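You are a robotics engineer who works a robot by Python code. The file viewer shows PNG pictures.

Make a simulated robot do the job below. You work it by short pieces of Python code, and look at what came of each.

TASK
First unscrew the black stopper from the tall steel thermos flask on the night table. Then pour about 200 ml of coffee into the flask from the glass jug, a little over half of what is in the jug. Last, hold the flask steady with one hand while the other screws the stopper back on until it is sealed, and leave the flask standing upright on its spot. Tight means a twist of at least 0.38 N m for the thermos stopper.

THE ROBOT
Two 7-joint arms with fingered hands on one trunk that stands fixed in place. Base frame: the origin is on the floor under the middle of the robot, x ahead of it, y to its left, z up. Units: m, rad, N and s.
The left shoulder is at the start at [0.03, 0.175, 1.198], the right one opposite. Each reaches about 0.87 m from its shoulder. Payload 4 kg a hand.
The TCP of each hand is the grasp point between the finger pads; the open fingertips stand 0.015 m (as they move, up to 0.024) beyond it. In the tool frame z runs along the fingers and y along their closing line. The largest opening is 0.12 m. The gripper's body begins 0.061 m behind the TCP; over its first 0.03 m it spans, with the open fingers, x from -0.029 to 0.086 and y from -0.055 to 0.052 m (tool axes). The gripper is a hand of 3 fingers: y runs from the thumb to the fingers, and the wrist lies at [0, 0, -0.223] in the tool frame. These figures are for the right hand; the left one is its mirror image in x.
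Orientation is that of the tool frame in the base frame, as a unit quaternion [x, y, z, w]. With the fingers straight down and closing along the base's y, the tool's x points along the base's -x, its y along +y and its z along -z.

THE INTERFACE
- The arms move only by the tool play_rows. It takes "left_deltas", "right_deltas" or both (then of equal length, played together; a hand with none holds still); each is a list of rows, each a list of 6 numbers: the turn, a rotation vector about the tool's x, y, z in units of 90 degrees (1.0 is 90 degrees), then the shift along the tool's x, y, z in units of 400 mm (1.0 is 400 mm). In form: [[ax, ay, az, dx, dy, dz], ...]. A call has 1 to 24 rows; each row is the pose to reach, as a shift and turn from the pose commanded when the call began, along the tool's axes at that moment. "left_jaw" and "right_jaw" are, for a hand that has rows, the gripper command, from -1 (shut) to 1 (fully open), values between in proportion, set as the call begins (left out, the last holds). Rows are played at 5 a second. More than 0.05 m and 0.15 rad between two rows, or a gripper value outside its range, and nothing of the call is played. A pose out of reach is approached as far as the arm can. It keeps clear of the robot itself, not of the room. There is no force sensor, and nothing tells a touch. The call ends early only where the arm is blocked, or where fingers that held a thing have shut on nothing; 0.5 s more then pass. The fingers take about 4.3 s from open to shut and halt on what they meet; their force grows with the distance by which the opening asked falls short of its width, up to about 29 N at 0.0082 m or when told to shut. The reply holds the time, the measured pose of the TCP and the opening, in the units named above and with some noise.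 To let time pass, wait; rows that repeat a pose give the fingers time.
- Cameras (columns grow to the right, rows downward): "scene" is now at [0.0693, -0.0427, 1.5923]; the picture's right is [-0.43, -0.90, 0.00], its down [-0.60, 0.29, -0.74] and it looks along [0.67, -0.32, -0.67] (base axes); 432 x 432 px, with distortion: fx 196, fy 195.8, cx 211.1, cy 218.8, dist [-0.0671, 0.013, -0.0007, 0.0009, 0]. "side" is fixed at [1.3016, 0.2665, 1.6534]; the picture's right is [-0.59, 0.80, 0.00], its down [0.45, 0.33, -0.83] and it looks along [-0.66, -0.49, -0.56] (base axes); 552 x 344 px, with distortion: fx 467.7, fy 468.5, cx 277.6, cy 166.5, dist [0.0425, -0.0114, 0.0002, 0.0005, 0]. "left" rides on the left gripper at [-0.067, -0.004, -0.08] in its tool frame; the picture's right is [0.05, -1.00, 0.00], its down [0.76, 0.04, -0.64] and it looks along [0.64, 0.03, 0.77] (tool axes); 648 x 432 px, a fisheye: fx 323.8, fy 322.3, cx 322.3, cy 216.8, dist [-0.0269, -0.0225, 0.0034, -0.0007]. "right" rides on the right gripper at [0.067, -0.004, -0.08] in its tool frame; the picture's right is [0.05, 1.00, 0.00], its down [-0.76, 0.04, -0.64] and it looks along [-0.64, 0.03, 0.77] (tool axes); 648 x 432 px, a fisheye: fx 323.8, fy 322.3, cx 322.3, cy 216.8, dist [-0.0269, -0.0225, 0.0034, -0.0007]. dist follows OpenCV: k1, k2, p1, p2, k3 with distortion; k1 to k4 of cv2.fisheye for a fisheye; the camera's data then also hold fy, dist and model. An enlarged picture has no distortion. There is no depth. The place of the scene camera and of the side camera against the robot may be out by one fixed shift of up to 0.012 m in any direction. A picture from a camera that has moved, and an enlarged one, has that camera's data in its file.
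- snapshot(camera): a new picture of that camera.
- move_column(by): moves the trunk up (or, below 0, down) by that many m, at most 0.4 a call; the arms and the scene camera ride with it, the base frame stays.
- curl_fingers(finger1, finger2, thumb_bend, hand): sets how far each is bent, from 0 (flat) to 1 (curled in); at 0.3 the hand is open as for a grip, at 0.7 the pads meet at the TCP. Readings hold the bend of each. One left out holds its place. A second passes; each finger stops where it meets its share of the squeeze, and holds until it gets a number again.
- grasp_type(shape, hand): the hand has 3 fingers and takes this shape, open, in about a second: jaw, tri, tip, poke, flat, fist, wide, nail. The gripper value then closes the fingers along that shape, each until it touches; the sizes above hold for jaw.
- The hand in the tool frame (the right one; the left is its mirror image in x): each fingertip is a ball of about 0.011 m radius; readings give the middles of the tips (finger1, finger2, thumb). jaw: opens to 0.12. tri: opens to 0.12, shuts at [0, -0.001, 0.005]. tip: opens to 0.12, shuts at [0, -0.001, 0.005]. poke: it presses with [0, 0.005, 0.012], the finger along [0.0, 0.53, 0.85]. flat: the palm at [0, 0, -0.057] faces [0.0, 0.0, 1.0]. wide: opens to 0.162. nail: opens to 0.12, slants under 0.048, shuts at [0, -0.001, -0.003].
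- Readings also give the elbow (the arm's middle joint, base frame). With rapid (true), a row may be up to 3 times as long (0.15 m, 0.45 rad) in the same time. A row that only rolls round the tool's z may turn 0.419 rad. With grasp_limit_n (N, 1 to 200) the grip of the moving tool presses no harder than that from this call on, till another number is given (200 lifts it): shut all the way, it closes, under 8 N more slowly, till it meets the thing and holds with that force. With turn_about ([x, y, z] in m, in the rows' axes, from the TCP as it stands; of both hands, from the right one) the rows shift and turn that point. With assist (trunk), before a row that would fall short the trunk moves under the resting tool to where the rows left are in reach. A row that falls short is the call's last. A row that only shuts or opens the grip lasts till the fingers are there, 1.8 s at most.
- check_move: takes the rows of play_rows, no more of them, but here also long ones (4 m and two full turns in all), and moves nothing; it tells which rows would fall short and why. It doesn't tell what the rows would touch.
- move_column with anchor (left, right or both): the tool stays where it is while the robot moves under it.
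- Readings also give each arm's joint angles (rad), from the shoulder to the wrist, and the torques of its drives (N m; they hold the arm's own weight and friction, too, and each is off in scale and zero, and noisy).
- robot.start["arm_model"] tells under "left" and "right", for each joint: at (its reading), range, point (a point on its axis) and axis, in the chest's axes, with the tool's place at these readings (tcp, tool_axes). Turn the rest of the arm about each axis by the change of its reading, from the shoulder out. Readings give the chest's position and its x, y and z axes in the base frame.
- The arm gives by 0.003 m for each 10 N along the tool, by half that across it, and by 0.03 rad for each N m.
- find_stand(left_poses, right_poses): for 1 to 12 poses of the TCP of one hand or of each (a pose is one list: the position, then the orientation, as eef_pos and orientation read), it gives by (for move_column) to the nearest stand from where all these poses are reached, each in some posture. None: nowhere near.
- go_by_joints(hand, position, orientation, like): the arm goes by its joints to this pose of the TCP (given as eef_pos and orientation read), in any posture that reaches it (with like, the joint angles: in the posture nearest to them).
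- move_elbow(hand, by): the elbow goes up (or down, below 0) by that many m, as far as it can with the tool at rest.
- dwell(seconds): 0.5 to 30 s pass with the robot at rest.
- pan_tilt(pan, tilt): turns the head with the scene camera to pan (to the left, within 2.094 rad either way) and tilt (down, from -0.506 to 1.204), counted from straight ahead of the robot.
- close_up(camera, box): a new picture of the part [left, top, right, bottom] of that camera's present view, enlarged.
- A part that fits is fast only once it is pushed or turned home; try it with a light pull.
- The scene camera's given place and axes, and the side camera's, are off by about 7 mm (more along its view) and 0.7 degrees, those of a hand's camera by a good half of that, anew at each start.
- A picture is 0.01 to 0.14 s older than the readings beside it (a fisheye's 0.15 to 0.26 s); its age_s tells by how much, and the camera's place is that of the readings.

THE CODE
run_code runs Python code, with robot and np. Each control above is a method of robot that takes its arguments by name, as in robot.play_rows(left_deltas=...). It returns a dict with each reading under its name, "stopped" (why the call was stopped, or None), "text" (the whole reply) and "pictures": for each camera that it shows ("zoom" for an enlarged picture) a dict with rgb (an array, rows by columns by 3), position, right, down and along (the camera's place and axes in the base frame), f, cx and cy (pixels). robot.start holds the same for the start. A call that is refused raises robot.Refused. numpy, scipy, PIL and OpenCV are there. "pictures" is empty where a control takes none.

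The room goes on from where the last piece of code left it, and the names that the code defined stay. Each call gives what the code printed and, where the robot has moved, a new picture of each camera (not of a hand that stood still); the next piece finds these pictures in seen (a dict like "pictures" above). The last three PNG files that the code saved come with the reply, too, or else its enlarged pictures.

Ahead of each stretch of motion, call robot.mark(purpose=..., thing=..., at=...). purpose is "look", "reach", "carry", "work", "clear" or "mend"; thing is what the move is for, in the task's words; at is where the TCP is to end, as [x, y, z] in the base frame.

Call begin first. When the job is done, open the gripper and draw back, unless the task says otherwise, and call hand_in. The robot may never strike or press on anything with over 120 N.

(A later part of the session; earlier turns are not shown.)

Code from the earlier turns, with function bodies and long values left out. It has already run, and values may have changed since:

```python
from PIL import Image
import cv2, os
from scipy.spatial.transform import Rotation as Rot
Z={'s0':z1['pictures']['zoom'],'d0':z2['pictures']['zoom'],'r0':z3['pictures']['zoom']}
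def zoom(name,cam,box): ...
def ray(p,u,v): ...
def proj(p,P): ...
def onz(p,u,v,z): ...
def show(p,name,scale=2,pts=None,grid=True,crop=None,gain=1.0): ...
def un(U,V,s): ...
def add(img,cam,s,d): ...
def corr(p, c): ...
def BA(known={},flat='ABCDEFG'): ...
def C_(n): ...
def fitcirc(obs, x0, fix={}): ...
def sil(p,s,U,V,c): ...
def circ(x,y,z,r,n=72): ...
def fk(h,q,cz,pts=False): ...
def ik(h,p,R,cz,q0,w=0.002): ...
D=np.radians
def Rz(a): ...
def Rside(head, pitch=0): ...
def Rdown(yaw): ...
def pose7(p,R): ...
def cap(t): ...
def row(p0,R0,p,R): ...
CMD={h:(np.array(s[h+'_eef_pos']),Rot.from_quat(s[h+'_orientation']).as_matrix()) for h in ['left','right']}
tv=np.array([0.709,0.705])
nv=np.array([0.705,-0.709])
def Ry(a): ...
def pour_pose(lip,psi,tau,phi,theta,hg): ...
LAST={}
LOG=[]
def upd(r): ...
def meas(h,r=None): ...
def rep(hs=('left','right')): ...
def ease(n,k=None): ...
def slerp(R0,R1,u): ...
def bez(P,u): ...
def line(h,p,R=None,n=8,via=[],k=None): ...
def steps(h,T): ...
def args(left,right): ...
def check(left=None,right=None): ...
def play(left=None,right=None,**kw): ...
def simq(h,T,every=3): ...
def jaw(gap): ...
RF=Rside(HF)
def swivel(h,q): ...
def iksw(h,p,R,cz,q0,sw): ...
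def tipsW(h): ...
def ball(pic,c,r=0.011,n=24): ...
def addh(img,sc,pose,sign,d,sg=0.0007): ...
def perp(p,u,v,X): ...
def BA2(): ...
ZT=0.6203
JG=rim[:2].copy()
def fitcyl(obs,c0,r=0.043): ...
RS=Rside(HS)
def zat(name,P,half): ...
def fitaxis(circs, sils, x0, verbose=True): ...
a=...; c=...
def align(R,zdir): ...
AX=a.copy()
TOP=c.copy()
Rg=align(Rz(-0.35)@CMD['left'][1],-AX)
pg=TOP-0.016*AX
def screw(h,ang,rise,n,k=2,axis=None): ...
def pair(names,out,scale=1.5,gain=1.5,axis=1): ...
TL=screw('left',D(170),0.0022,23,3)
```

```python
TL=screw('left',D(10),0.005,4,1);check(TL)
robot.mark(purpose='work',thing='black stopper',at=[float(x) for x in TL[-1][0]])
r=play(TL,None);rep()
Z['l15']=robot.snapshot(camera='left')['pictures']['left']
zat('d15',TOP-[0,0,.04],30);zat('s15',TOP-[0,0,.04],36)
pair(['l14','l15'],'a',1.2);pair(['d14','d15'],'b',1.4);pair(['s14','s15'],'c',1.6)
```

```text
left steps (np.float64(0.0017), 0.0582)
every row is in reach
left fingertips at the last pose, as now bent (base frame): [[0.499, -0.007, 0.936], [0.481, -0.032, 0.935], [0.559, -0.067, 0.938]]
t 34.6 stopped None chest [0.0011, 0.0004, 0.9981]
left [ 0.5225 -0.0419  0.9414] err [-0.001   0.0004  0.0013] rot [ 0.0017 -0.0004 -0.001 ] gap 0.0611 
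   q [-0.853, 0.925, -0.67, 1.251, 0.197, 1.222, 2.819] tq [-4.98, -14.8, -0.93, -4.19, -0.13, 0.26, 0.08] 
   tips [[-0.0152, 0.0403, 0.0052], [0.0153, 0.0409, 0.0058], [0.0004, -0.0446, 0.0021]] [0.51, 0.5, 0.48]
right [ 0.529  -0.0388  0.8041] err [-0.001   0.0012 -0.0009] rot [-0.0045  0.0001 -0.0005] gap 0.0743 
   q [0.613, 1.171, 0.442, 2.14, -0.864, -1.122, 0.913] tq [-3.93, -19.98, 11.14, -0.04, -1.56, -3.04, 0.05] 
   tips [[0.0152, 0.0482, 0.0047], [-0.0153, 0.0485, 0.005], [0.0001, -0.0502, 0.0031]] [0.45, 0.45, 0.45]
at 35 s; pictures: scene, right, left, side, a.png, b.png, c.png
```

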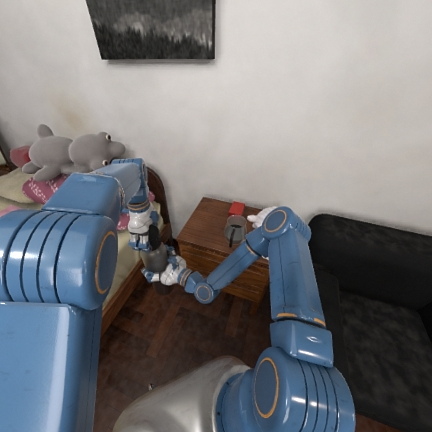

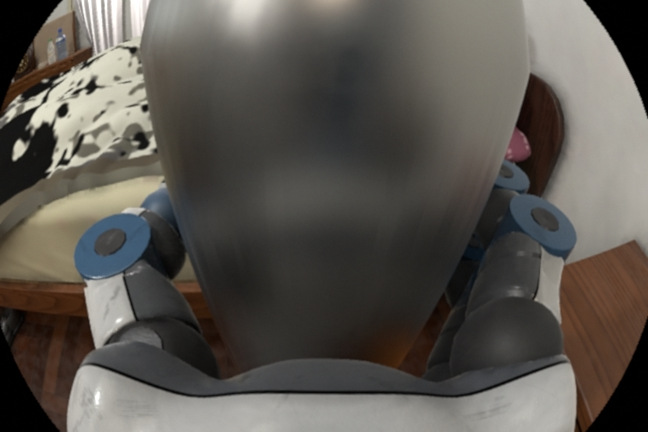

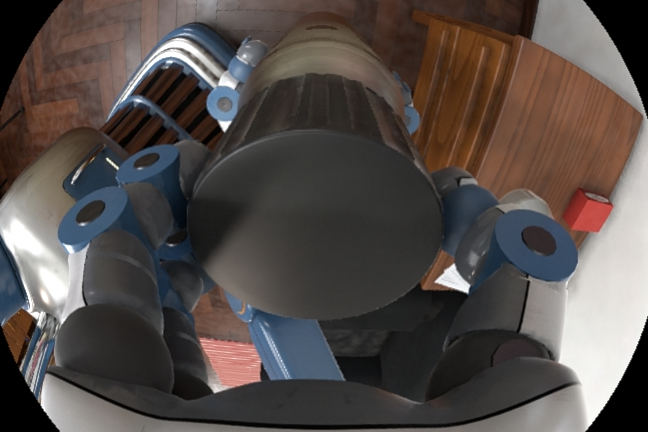

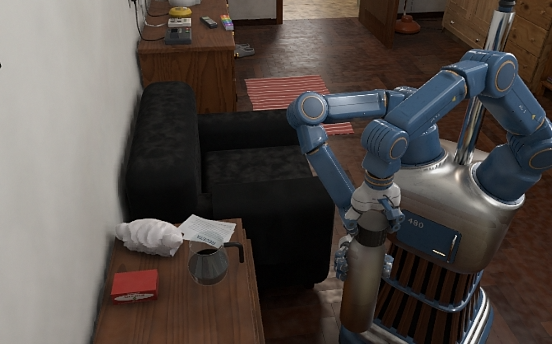

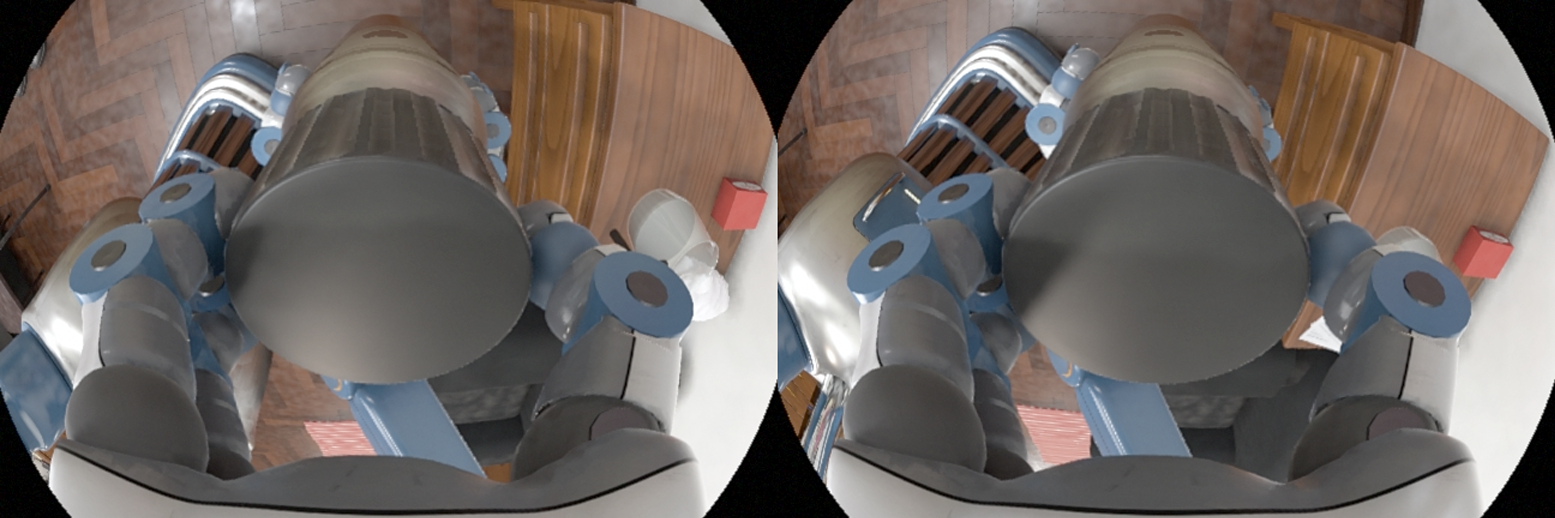

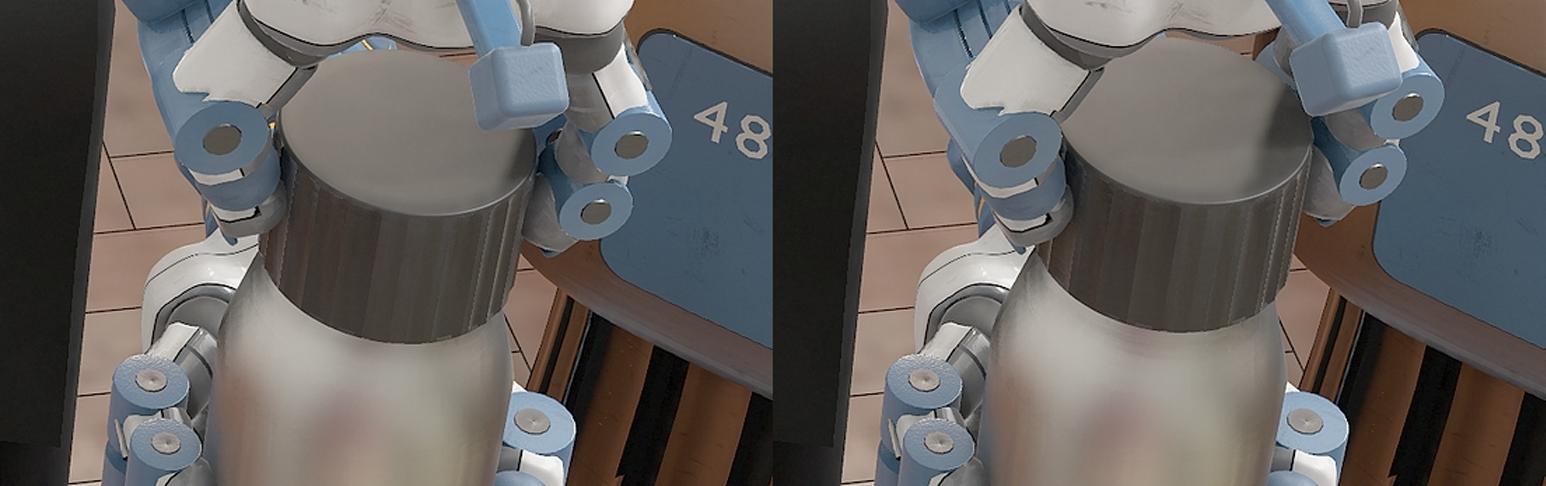

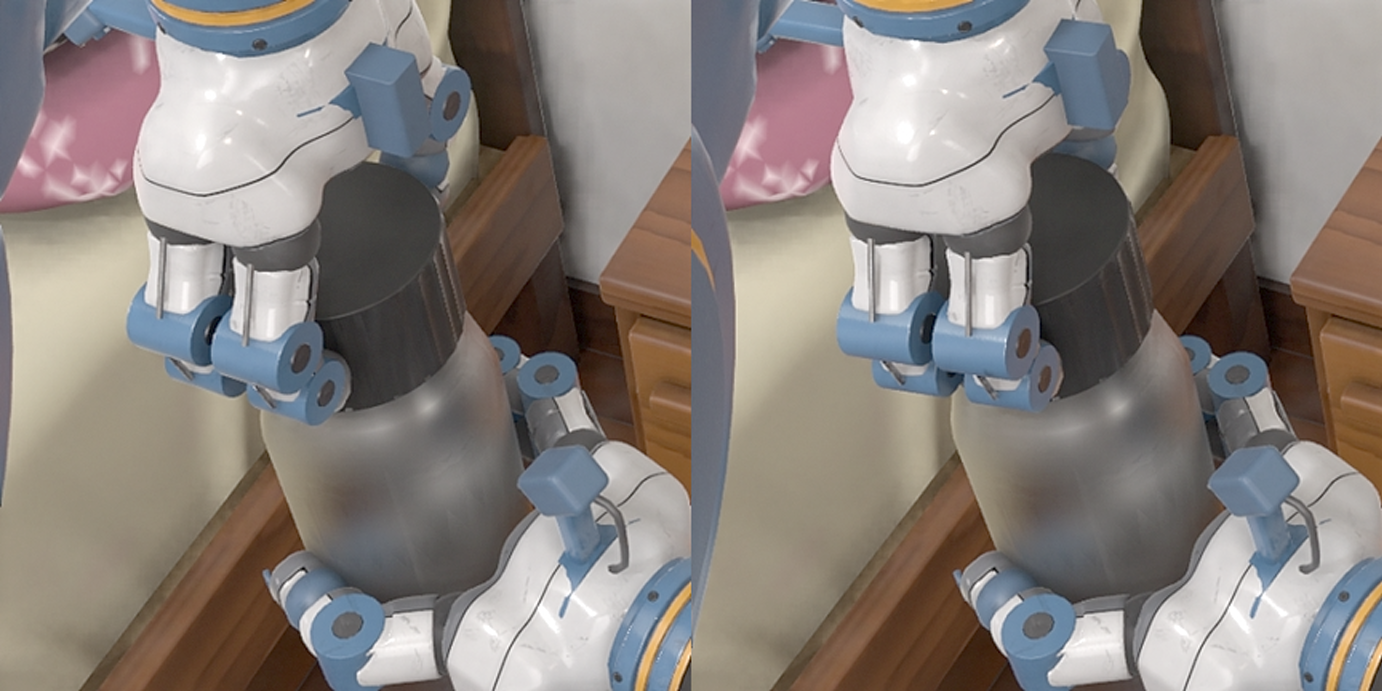

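```python
P_TIGHT=pg.copy();R_FREE=CMD['left'][1].copy()
TL=screw('left',0,0.085,10,4);check(TL)
robot.mark(purpose='carry',thing='black stopper',at=[float(x) for x in TL[-1][0]])
r=play(TL,None);rep()
Z['l16']=robot.snapshot(camera='left')['pictures']['left'];Z['r16']=robot.snapshot(camera='right')['pictures']['right']
M16=(meas('left'),meas('right'))
show(zat('d16',TOP+[0,0,.01],34),'a',2.5,gain=1.5);show(zat('s16',TOP+[0,0,.01],36),'b',2.5,gain=1.5);show(Z['l16'],'c',2,gain=1.5)
```

```text
left steps (np.float64(0.0142), 0.0)
every row is in reach
left fingertips at the last pose, as now bent (base frame): [[0.498, -0.007, 1.021], [0.48, -0.031, 1.02], [0.558, -0.068, 1.023]]
t 36.8 stopped None chest [0.0011, 0.0003, 0.9981]
left [ 0.5216 -0.0436  1.0262] err [-0.001  -0.001   0.0011] rot [ 0.0017 -0.0004 -0.0027] gap 0.0611 
   q [-0.86, 0.883, -0.688, 1.042, 0.176, 1.468, 2.845] tq [-5.53, -14.02, -0.59, -4.41, 0.07, 0.13, 0.13] 
   tips [[-0.0152, 0.0403, 0.0052], [0.0153, 0.0409, 0.0058], [0.0004, -0.0446, 0.0021]] [0.5, 0.5, 0.48]
right [ 0.5288 -0.0388  0.8046] err [-0.0012  0.0012 -0.0004] rot [-0.0018  0.0009 -0.0005] gap 0.0743 
   q [0.613, 1.171, 0.443, 2.142, -0.864, -1.121, 0.915] tq [-4.34, -19.89, 11.48, 0.37, -2.0, -2.8, -0.08] 
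   tips [[0.0152, 0.0482, 0.0047], [-0.0153, 0.0485, 0.005], [0.0001, -0.0502, 0.0031]] [0.45, 0.45, 0.45]
at 37 s; pictures: scene, right, left, side, a.png, b.png, c.png
```

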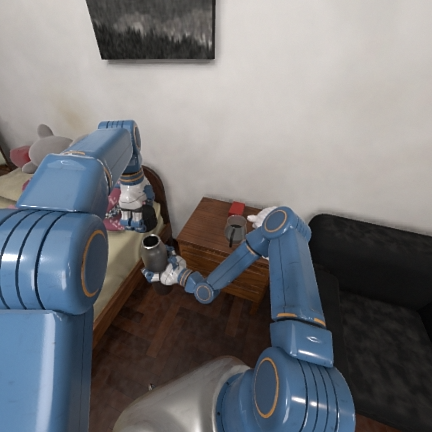

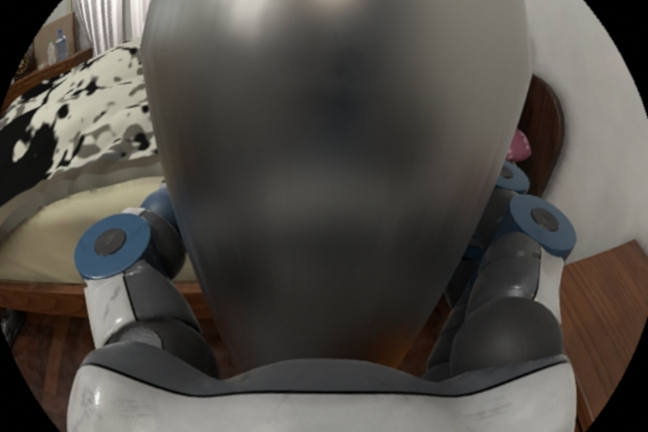

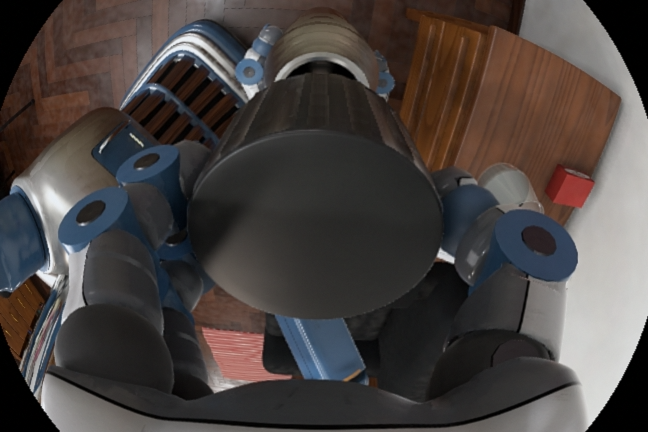

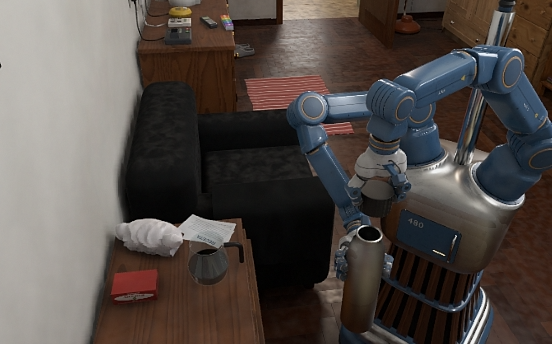

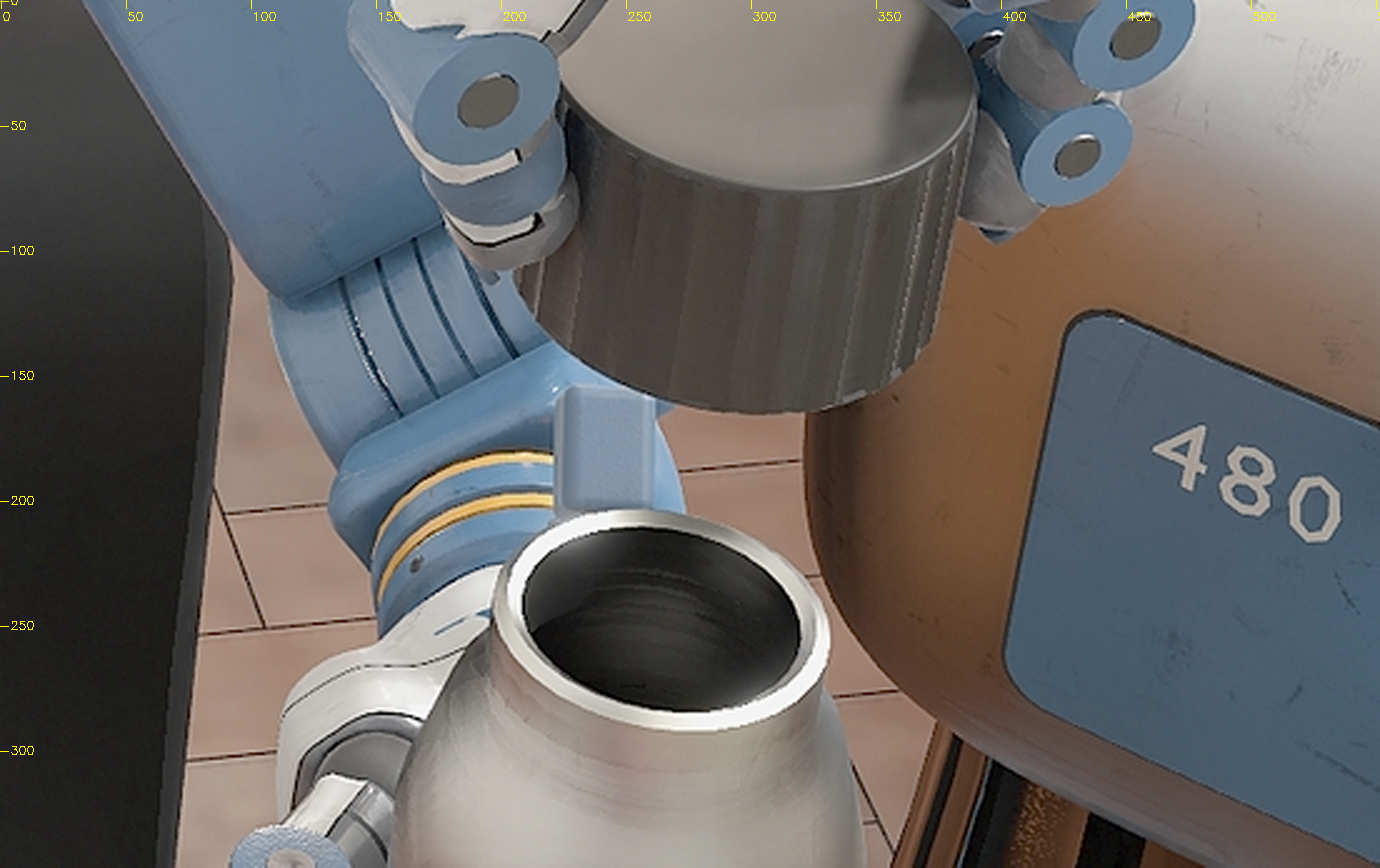

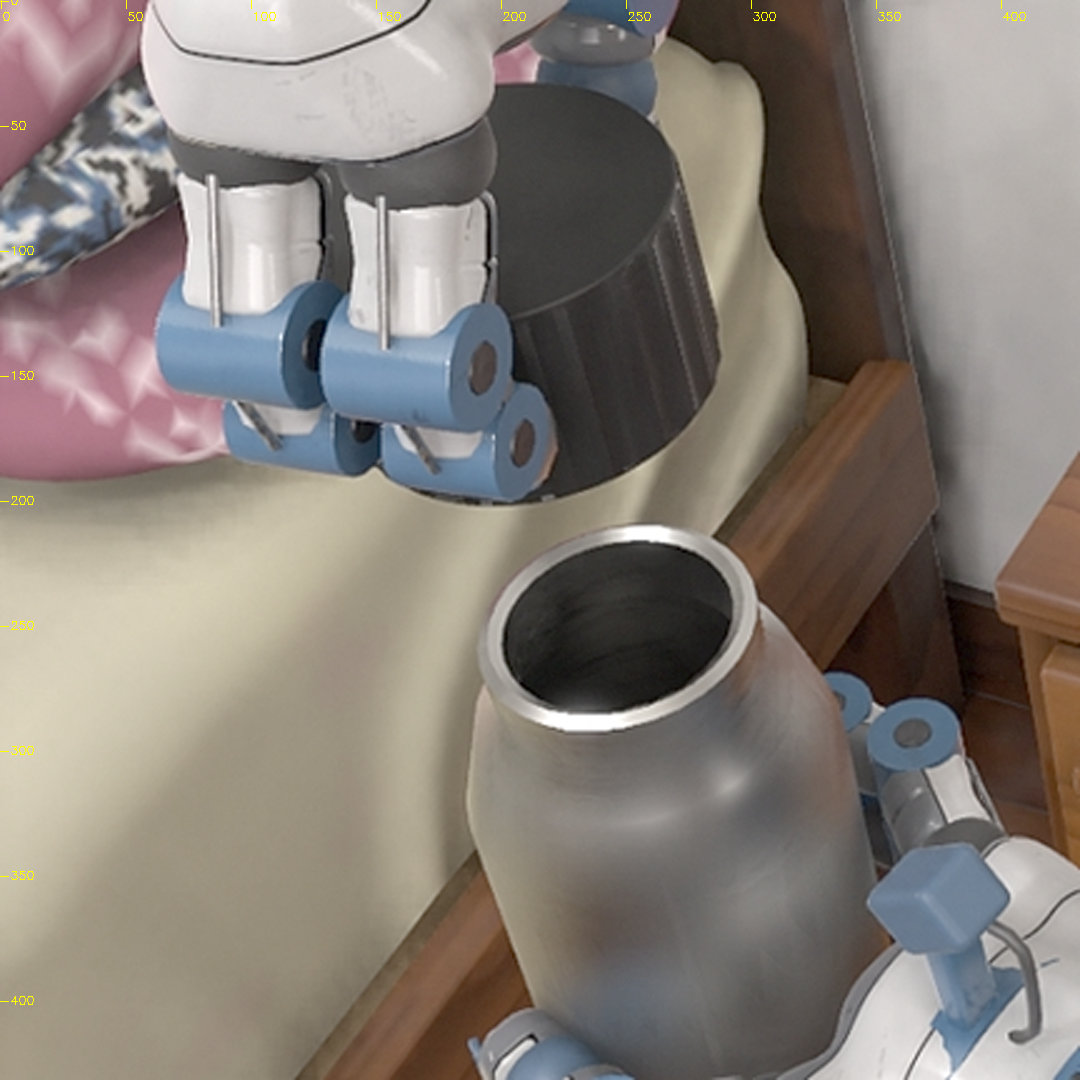

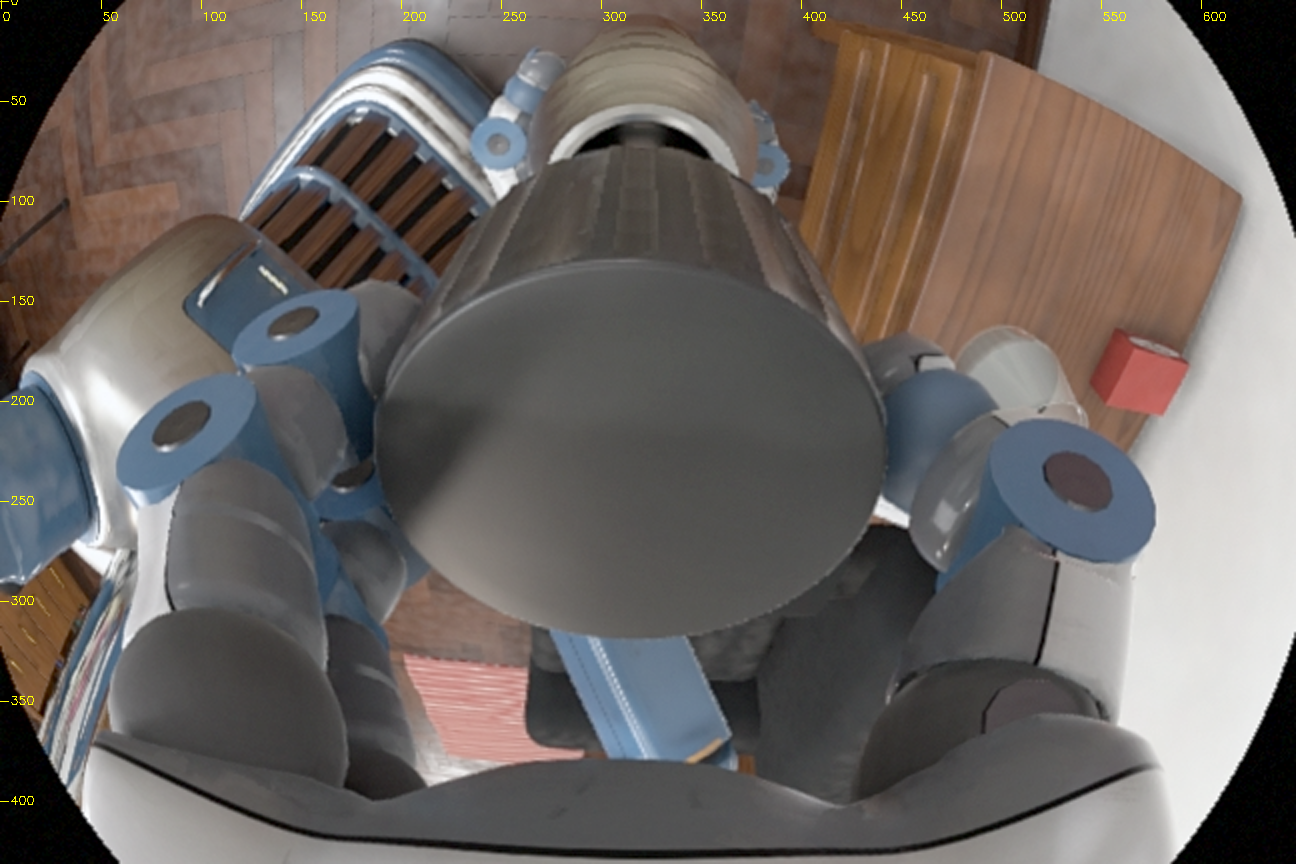

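```python
mo=fitcirc([(C_('d16'),2.5,[(493,600),(830,642),(630,509),(700,732)]),(C_('s16'),2.5,[(479,655),(759,603),(645,523),(590,732)]),(C_('l16'),2,[(640,104),(549,160),(738,172)])],[.524,-.042,.92,.028])
mi=fitcirc([(C_('d16'),2.5,[(523,600),(802,636),(635,528),(690,712)]),(C_('s16'),2.5,[(502,650),(734,605),(640,541),(595,713)]),(C_('l16'),2,[(640,122),(573,155),(712,160)])],[.524,-.042,.92,.024])
print(mo,mi)
r2=C_('r2');EDGE=[onz(r2,*un(U,V,2),ZT) for U,V in [(590,368),(1186,978)]];print(EDGE)
s0=C_('s0');print([onz(s0,*un(U,V,3),ZT) for U,V in [(5,778),(1050,1102)]])
```

```text
(array([ 0.5238, -0.0434,  0.9161,  0.0301]), np.float64(0.0007703302058160166)) (array([ 0.5237, -0.0432,  0.9161,  0.0248]), np.float64(0.0006893407558402724))
[array([ 0.3995, -0.5433,  0.6203]), array([ 0.7688, -0.1766,  0.6203])]
[array([ 0.7707, -0.1755,  0.6203]), array([ 0.4002, -0.5445,  0.6203])]
at 37 s; pictures: none, as the robot has not moved
```

```python
T0=np.array([0.400,-0.544]);TMP=T0+0.40*tv+0.085*nv;print(TMP)
a_tool=RS.T@AX
def upright(R,a_tool):
    a=R@a_tool;v=np.cross(a,[0,0,1.]);return Rot.from_rotvec(v).as_matrix()@R
RP=upright(RF,a_tool);pp=np.r_[TMP,0.806]+0.0045*RF[:,2]
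p0,R0=CMD['right']
TR=[(bez([p0,p0+[0.05,-0.07,0.05],pp+[0,0,0.06],pp+[0,0,0.035],pp],u),slerp(R0,RP,1-(1-u)**2.2)) for u in ease(21,6)]
print(np.array([np.r_[t[0],(t[0][:2]-T0)@nv] for t in TR]))
check(None,TR)
```

```text
[ 0.7435 -0.3223]
[[ 0.5311 -0.0416  0.8061 -0.2638]
 [ 0.5348 -0.0466  0.8093 -0.2576]
 [ 0.5416 -0.056   0.8144 -0.2462]
 [ 0.5526 -0.0707  0.8209 -0.228 ]
 [ 0.5685 -0.0919  0.8283 -0.2018]
 [ 0.5899 -0.1199  0.8358 -0.1668]
 [ 0.6143 -0.1516  0.842  -0.1271]
 [ 0.6385 -0.1831  0.8464 -0.0877]
 [ 0.6616 -0.2129  0.8489 -0.0503]
 [ 0.6827 -0.24    0.8497 -0.0162]
 [ 0.7012 -0.2636  0.8488  0.0135]
 [ 0.7165 -0.2833  0.8463  0.0383]
 [ 0.7286 -0.2987  0.8424  0.0578]
 [ 0.7375 -0.31    0.8372  0.072 ]
 [ 0.7433 -0.3174  0.8308  0.0813]
 [ 0.7463 -0.3212  0.824   0.0862]
 [ 0.7475 -0.3227  0.8179  0.0881]
 [ 0.7478 -0.3232  0.8128  0.0887]
 [ 0.7479 -0.3233  0.8091  0.0888]
 [ 0.7479 -0.3233  0.8068  0.0888]
 [ 0.7479 -0.3233  0.806   0.0888]]
right steps (np.float64(0.0405), 0.0901)
every row is in reach
right fingertips at the last pose, as now bent (base frame): [[0.742, -0.371, 0.821], [0.742, -0.371, 0.791], [0.762, -0.275, 0.806]]
at 37 s; pictures: scene, side
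```

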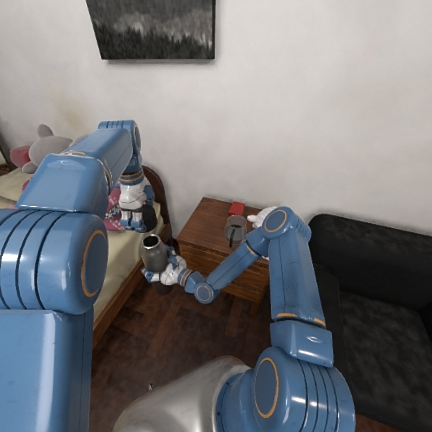

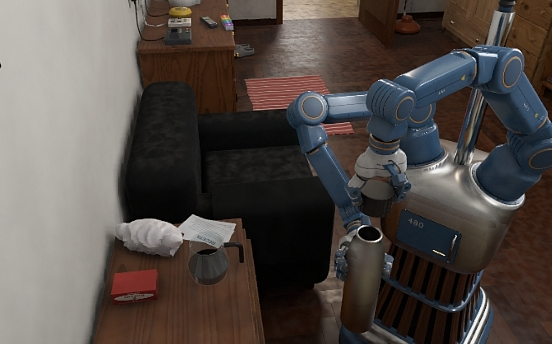

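```python
robot.mark(purpose='carry',thing='thermos flask',at=[float(x) for x in pp])
r=play(None,TR);rep(['right'])
pts=np.vstack([circ(*TMP,0.918,0.030),circ(*TMP,ZT,0.043)])
show(zat('d17',np.r_[TMP,0.77],60),'a',2,pts=pts,gain=1.5);show(zat('s17',np.r_[TMP,0.77],40),'b',2,pts=pts,gain=1.5)
```

```text
t 41.2 stopped None chest [0.0011, 0.0003, 0.9981]
right [ 0.7483 -0.3238  0.8079] err [ 0.0004 -0.0005  0.0019] rot [0.0006 0.0025 0.0015] gap 0.0745 
   q [0.614, 1.264, 0.506, 1.358, -0.286, -0.981, 0.916] tq [-5.24, -25.55, 9.21, -4.46, -1.45, -2.22, -0.1] 
   tips [[0.0152, 0.0482, 0.0047], [-0.0153, 0.0485, 0.005], [0.0001, -0.0502, 0.0031]] [0.45, 0.45, 0.45]
at 41 s; pictures: scene, right, side, a.png, b.png
```

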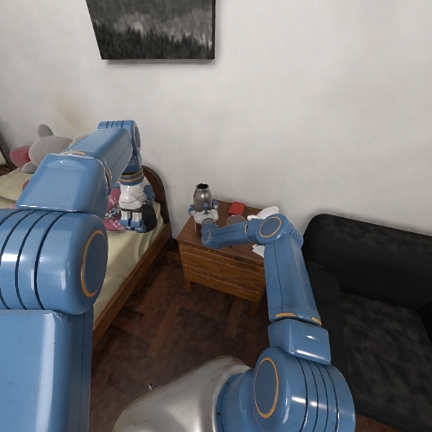

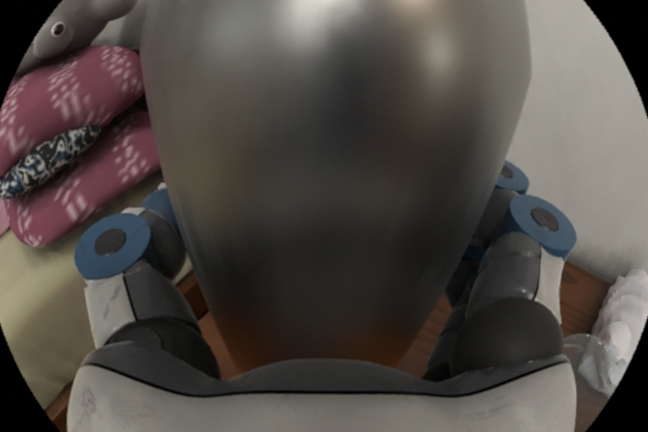

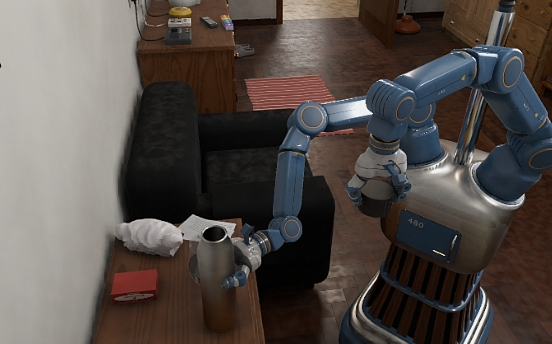

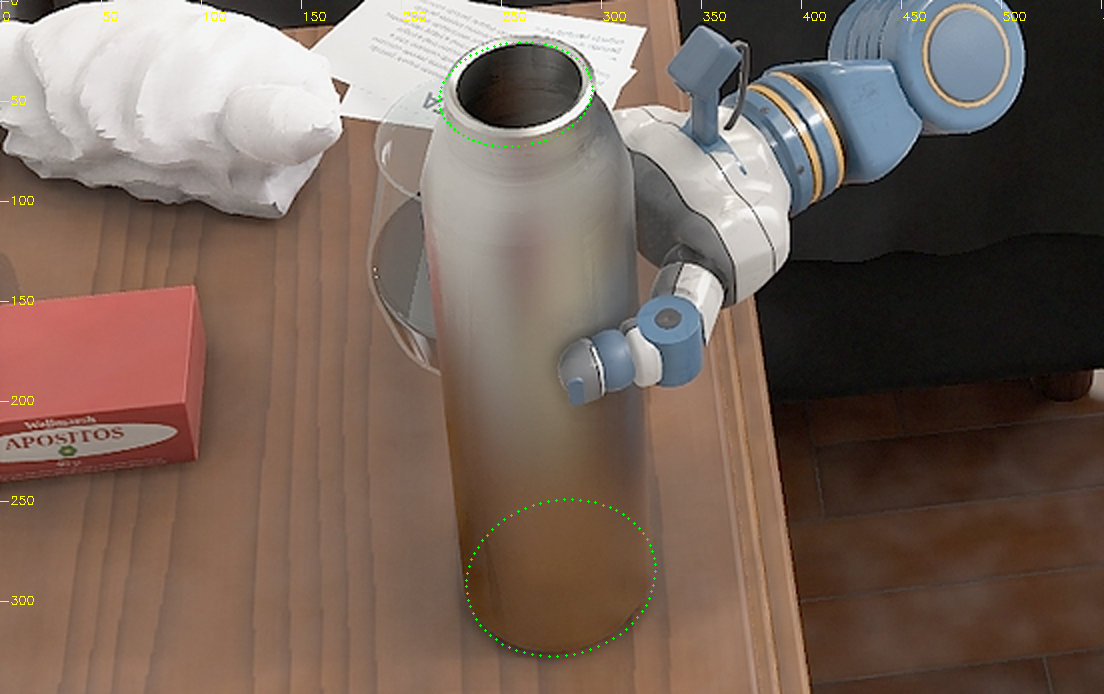

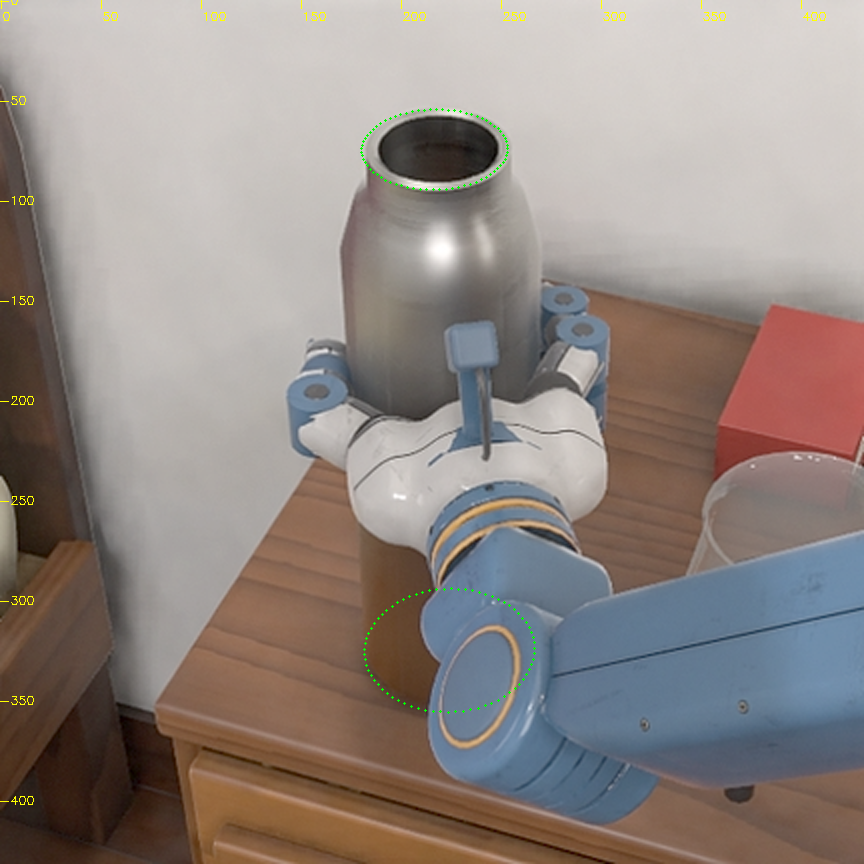

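```python
def hub_tool(name,pose,U,V,sc,x):
    o,d=ray(C_(name),*un(U,V,sc));p,R=pose;o=R.T@(o-p);d=R.T@d;return (o+d*(x-o[0])/d[0])
def logat(t): return min(LOG,key=lambda r:abs(r['t']-t))
for name,t,L in [('l6',6.7,[(1061,474),(157,437),(193,347)]),('l10',19.1,[(1102,492),(140,446),(211,346)]),('l11',21.4,[(1101,491),(146,442),(232,338)]),('l16',36.8,[(1078,481),(181,425),(293,322)])]:
    lg=logat(t);print(lg['left_finger_gap'],[hub_tool(name,meas('left',lg),U,V,2,x)[1:] for (U,V),x in zip(L,[-.0128,-.0267,-.026])],lg['left_fingertips'])
print([hub_tool('l6',meas('left',logat(6.7)),U,V,2,x)[1:] for (U,V),x in [((980,755),0),((228,725),-0.015)]])
```

```text
0.1201 [array([-0.0547, -0.0278]), array([ 0.0588, -0.0295]), array([ 0.0687, -0.0061])] [[-0.0152, 0.0711, 0.0049], [0.015, 0.0711, 0.0052], [0.0, -0.0719, 0.0028]]
0.1004 [array([-0.0605, -0.03  ]), array([ 0.0603, -0.0293]), array([ 0.0629, -0.0051])] [[-0.0155, 0.0614, 0.0056], [0.0153, 0.0603, 0.0051], [-0.0007, -0.0627, 0.0028]]
0.0874 [array([-0.0605, -0.0313]), array([ 0.0595, -0.0299]), array([ 0.0591, -0.005 ])] [[-0.0157, 0.0538, 0.0057], [0.0152, 0.0547, 0.0042], [0.0011, -0.0558, 0.0028]]
0.0611 [array([-0.0587, -0.0261]), array([ 0.0568, -0.0237]), array([0.0504, 0.0013])] [[-0.0152, 0.0403, 0.0052], [0.0153, 0.0409, 0.0058], [0.0004, -0.0446, 0.0021]]
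[array([-0.0369, -0.0573]), array([ 0.0382, -0.0597])]
at 41 s; pictures: none, as the robot has not moved
```

```python
JP=np.array([[0.0495,0],[0.0595,0.042],[0.047,0.104],[0.0481,0.1183]])
JPd=np.vstack([np.linspace(a_,b_,60) for a_,b_ in zip(JP[:-1],JP[1:])])
def seg(a_,b_,n=12): return np.linspace(a_,b_,n)
LINK={'tp':seg([0,-.037,-.058],[0,-.0605,-.030]),'tm':seg([0,-.0605,-.030],[0,-.062,-.008]),'tt':seg([0,-.0625,-.003],[0,-.0627,.008])}
for n_,x in [('1',.015),('2',-.015)]:
    LINK['p'+n_]=seg([x,.038,-.06],[x,.0603,-.0293]);LINK['m'+n_]=seg([x,.0603,-.0293],[x,.0629,-.005]);LINK['t'+n_]=seg([x,.0629,-.005],[x,.060,.0105])
def djug(P): 
    q=np.stack([np.hypot(P[:,0],P[:,1]),P[:,2]],1);return np.linalg.norm(q[:,None]-JPd[None],axis=2).min()
for th,hg,d in [(45,.092,-.004),(50,.086,-.004),(50,.090,-.004),(55,.085,-.004),(55,.088,-.004),(60,.083,-.003),(60,.087,-.003)]:
    R=Rside(0,D(th));p=np.array([d,0,hg])
    rimt=R.T@(np.array([-.048,0,.1183])-p);hb=(seg([-.047,0,.111],[-.085,0,.111],50)-p)@R
    print(th,hg,{k:round(1000*(djug(p+v@R.T)-0.011),1) for k,v in LINK.items()},'rim',rimt.round(3),'handle x at z=-.061',round(np.interp(0.061,-hb[:,2],hb[:,0]),3))
FP=np.array([[0.0248,0],[0.030,0],[0.030,-0.012],[0.043,-0.048],[0.043,-0.3]]);FPd=np.vstack([np.linspace(a_,b_,40) for a_,b_ in zip(FP[:-1],FP[1:])])
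def dflask(P):
    q=np.stack([np.hypot(P[:,0],P[:,1]),P[:,2]],1);return np.linalg.norm(q[:,None]-FPd[None],axis=2).min()
aa=np.linspace(-1,1,21);JS=np.array([[r_*np.cos(t),r_*np.sin(t),h_] for r_,h_ in JPd[::3] for t in aa])
ALLL=np.vstack(list(LINK.values()))
for phi in [-35,-45,-55]:
  for tau in [55,60,68,76]:
    lip=np.array([-0.010,0,0.016]);Rj=Ry(D(tau));o=lip-Rj@[0.048,0,0.1183];p=o+Rj@(Rz(D(phi))@[-.004,0,.089]);R=Rj@Rside(D(phi),D(50))
    H=p+ALLL@R.T
    print(phi,tau,'jug-flask',round(dflask(o+JS@Rj.T),4),'hand-flask',round(dflask(H)-0.012,4),'thumb tip',(p+R@[0,-.0627,.008]).round(3))
```

```text
45 0.092 {'tp': np.float64(1.9), 'tm': np.float64(3.2), 'tt': np.float64(0.9), 'p1': np.float64(3.2), 'm1': np.float64(2.6), 't1': np.float64(1.6), 'p2': np.float64(8.4), 'm2': np.float64(3.3), 't2': np.float64(-3.8)} rim [-0.013  0.    -0.05 ] handle x at z=-.061 -0.034
50 0.086 {'tp': np.float64(-0.8), 'tm': np.float64(2.0), 'tt': np.float64(-0.4), 'p1': np.float64(-0.4), 'm1': np.float64(2.3), 't1': np.float64(0.1), 'p2': np.float64(6.6), 'm2': np.float64(2.6), 't2': np.float64(-4.7)} rim [-0.013  0.    -0.053] handle x at z=-.061 -0.034
50 0.09 {'tp': np.float64(0.7), 'tm': np.float64(2.8), 'tt': np.float64(0.4), 'p1': np.float64(1.9), 'm1': np.float64(2.3), 't1': np.float64(0.9), 'p2': np.float64(6.6), 'm2': np.float64(3.3), 't2': np.float64(-3.9)} rim [-0.016  0.    -0.05 ] handle x at z=-.061 -0.04
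55 0.085 {'tp': np.float64(-2.0), 'tm': np.float64(1.8), 'tt': np.float64(-0.7), 'p1': np.float64(-1.1), 'm1': np.float64(1.8), 't1': np.float64(-0.4), 'p2': np.float64(4.5), 'm2': np.float64(2.7), 't2': np.float64(-4.5)} rim [-0.017  0.    -0.053] handle x at z=-.061 -0.042
55 0.088 {'tp': np.float64(-0.6), 'tm': np.float64(2.4), 'tt': np.float64(-0.1), 'p1': np.float64(0.6), 'm1': np.float64(1.9), 't1': np.float64(0.2), 'p2': np.float64(4.9), 'm2': np.float64(3.3), 't2': np.float64(-4.0)} rim [-0.019  0.    -0.05 ] handle x at z=-.061 -0.047
60 0.083 {'tp': np.float64(-3.8), 'tm': np.float64(1.3), 'tt': np.float64(-1.1), 'p1': np.float64(-2.6), 'm1': np.float64(1.5), 't1': np.float64(-0.8), 'p2': np.float64(1.8), 'm2': np.float64(2.4), 't2': np.float64(-4.8)} rim [-0.021  0.    -0.053] handle x at z=-.061 -0.05
60 0.087 {'tp': np.float64(-1.7), 'tm': np.float64(2.1), 'tt': np.float64(-0.3), 'p1': np.float64(-0.2), 'm1': np.float64(1.5), 't1': np.float64(-0.1), 'p2': np.float64(2.7), 'm2': np.float64(3.2), 't2': np.float64(-4.0)} rim [-0.023  0.    -0.05 ] handle x at z=-.061 -0.058
-35 55 jug-flask 0.0004 hand-flask 0.0264 thumb tip [-0.045  0.051  0.005]
-35 60 jug-flask 0.0026 hand-flask 0.0274 thumb tip [-0.046  0.051  0.008]
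-35 68 jug-flask 0.0062 hand-flask 0.0293 thumb tip [-0.047  0.051  0.013]
-35 76 jug-flask 0.0097 hand-flask 0.0312 thumb tip [-0.047  0.051  0.018]
-45 55 jug-flask 0.0004 hand-flask 0.0176 thumb tip [-0.041  0.044 -0.002]
-45 60 jug-flask 0.0026 hand-flask 0.0186 thumb tip [-0.042  0.044  0.001]
-45 68 jug-flask 0.0062 hand-flask 0.0203 thumb tip [-0.044  0.044  0.005]
-45 76 jug-flask 0.0097 hand-flask 0.0222 thumb tip [-0.045  0.044  0.01 ]
-55 55 jug-flask 0.0004 hand-flask 0.0087 thumb tip [-0.037  0.035 -0.008]
-55 60 jug-flask 0.0026 hand-flask 0.0102 thumb tip [-0.039  0.035 -0.005]
-55 68 jug-flask 0.0062 hand-flask 0.0119 thumb tip [-0.041  0.035 -0.001]
-55 76 jug-flask 0.0097 hand-flask 0.0138 thumb tip [-0.043  0.035  0.004]
at 41 s; pictures: none, as the robot has not moved
```

```python
TH=D(46);HG=0.091;DF=-0.004;HJ=np.arctan2(JG[1]+0.3922,JG[0]-0.5754);print(np.degrees(HJ))
RJ=Rside(HJ,TH);pj=np.r_[JG+DF*np.array([np.cos(HJ),np.sin(HJ)]),ZT+HG]
OPEN=np.vstack([seg([0,-.037,-.058],[0,-.0547,-.028]),seg([0,-.0547,-.028],[0,-.0745,.008])]+[s_ for x in(.015,-.015) for s_ in (seg([x,.038,-.06],[x,.0588,-.0295]),seg([x,.0588,-.0295],[x,.0687,-.006]),seg([x,.0687,-.006],[x,.072,.010]))]+[seg([x,-.04,z],[x,.04,z]) for x in(-.019,.019) for z in (-.069,-.1)])
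hd=-np.array([np.cos(HJ),np.sin(HJ),0]);JB=np.r_[JG,ZT]
HB=np.vstack([seg(JB+.047*hd+[0,0,.1043],JB+.085*hd+[0,0,.1043]),seg(JB+.096*hd+[0,0,.092],JB+.096*hd+[0,0,.033])])
def clear(T,FC=None):
    FC=TMP if FC is None else FC
    for i,(p,R) in enumerate(T):
        H=p+OPEN@R.T
        print(i,p.round(3),'flask %.3f jug %.3f handle %.3f'%(dflask(H-np.r_[FC,0.918])-.011,djug(H-JB)-.011,np.linalg.norm(H[:,None]-HB[None],axis=2).min()-.018))
p0,R0=CMD['right'];prej=pj-0.085*RJ[:,2]
def sm(u,a_,b_): x=np.clip((u-a_)/(b_-a_),0,1);return x*x*(3-2*x)
TR=[(bez([p0,p0-0.10*RF[:,2],p0-0.15*RF[:,2]+[0,0,0.01],prej-0.06*RJ[:,2],prej],u),slerp(R0,RJ,sm(u,0.1,0.95))) for u in ease(17,4)]
clear(TR);check(None,TR)
```

```text
-45.036729820608926
0 [ 0.744 -0.322  0.806] flask 0.007 jug 0.066 handle 0.086
1 [ 0.733 -0.32   0.806] flask 0.012 jug 0.063 handle 0.082
2 [ 0.716 -0.316  0.806] flask 0.020 jug 0.059 handle 0.078
3 [ 0.694 -0.312  0.807] flask 0.030 jug 0.055 handle 0.079
4 [ 0.672 -0.31   0.808] flask 0.039 jug 0.051 handle 0.074
5 [ 0.653 -0.311  0.809] flask 0.047 jug 0.050 handle 0.065
6 [ 0.636 -0.315  0.81 ] flask 0.051 jug 0.050 handle 0.056
7 [ 0.621 -0.322  0.81 ] flask 0.052 jug 0.052 handle 0.048
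8 [ 0.609 -0.332  0.81 ] flask 0.051 jug 0.056 handle 0.046
9 [ 0.6   -0.344  0.808] flask 0.049 jug 0.059 handle 0.048
10 [ 0.593 -0.359  0.805] flask 0.047 jug 0.062 handle 0.052
11 [ 0.589 -0.375  0.8  ] flask 0.047 jug 0.062 handle 0.058
12 [ 0.589 -0.39   0.793] flask 0.047 jug 0.059 handle 0.061
13 [ 0.591 -0.402  0.786] flask 0.047 jug 0.054 handle 0.063
14 [ 0.594 -0.41   0.779] flask 0.046 jug 0.048 handle 0.062
15 [ 0.597 -0.414  0.774] flask 0.045 jug 0.043 handle 0.061
16 [ 0.598 -0.415  0.772] flask 0.045 jug 0.041 handle 0.060
right steps (np.float64(0.0224), 0.1296)
every row is in reach
right fingertips at the last pose, as now bent (base frame): [[0.575, -0.459, 0.779], [0.559, -0.444, 0.758], [0.635, -0.381, 0.77]]
at 41 s; pictures: scene, side
```

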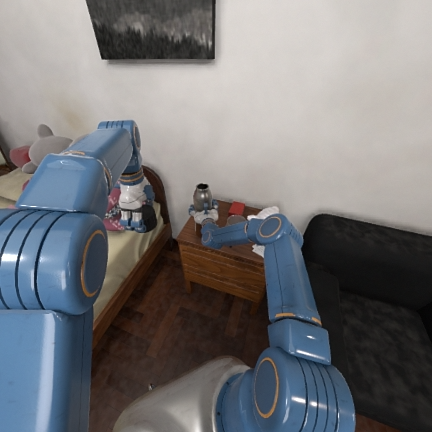

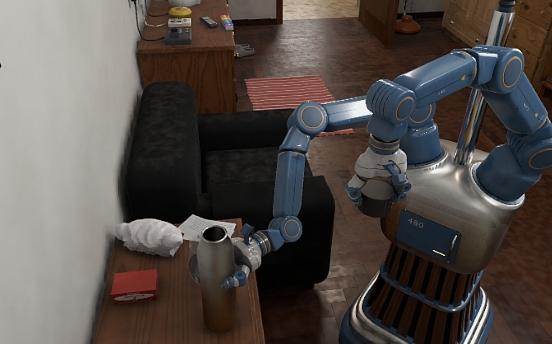

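```python
robot.mark(purpose='clear',thing='thermos flask',at=[float(x) for x in CMD['right'][0]])
r=play(None,[CMD['right']],right_jaw=1);print(LAST['right_finger_gap'],LAST['t'])
assert LAST['right_finger_gap']>0.105
robot.mark(purpose='reach',thing='glass jug',at=[float(x) for x in pj])
r=play(None,TR);rep(['right'])
Z['r18']=robot.snapshot(camera='right')['pictures']['right']
pts=np.vstack([circ(*TMP,0.918,0.030),circ(*TMP,ZT,0.043),circ(*JG,ZT+.1183,0.0481),circ(*JG,ZT+.042,0.0595),circ(*JG,ZT,0.0495),HB])
show(C_('r18'),'c',2,pts=pts,gain=1.4)
show(zat('d18',np.r_[TMP,0.918],22),'a',2,pts=pts,gain=1.3);show(zat('s18',np.r_[TMP,0.918],25),'b',2,pts=pts,gain=1.3)
```

```text
0.1187 42.9
t 46.6 stopped None chest [0.0008, 0.0003, 0.9981]
right [ 0.5978 -0.4169  0.7724] err [-0.0006 -0.0017 -0.    ] rot [ 0.0013  0.004  -0.0021] gap 0.119 
   q [0.719, 0.899, 0.588, 1.676, 1.04, -0.92, 0.344] tq [-3.72, -22.32, 7.91, -3.95, -1.2, -0.41, -0.03] 
   tips [[0.0145, 0.0702, 0.0051], [-0.0148, 0.0708, 0.0044], [0.0005, -0.0724, 0.0032]] [0.3, 0.29, 0.27]
at 47 s; pictures: scene, right, side, c.png, a.png, b.png
```

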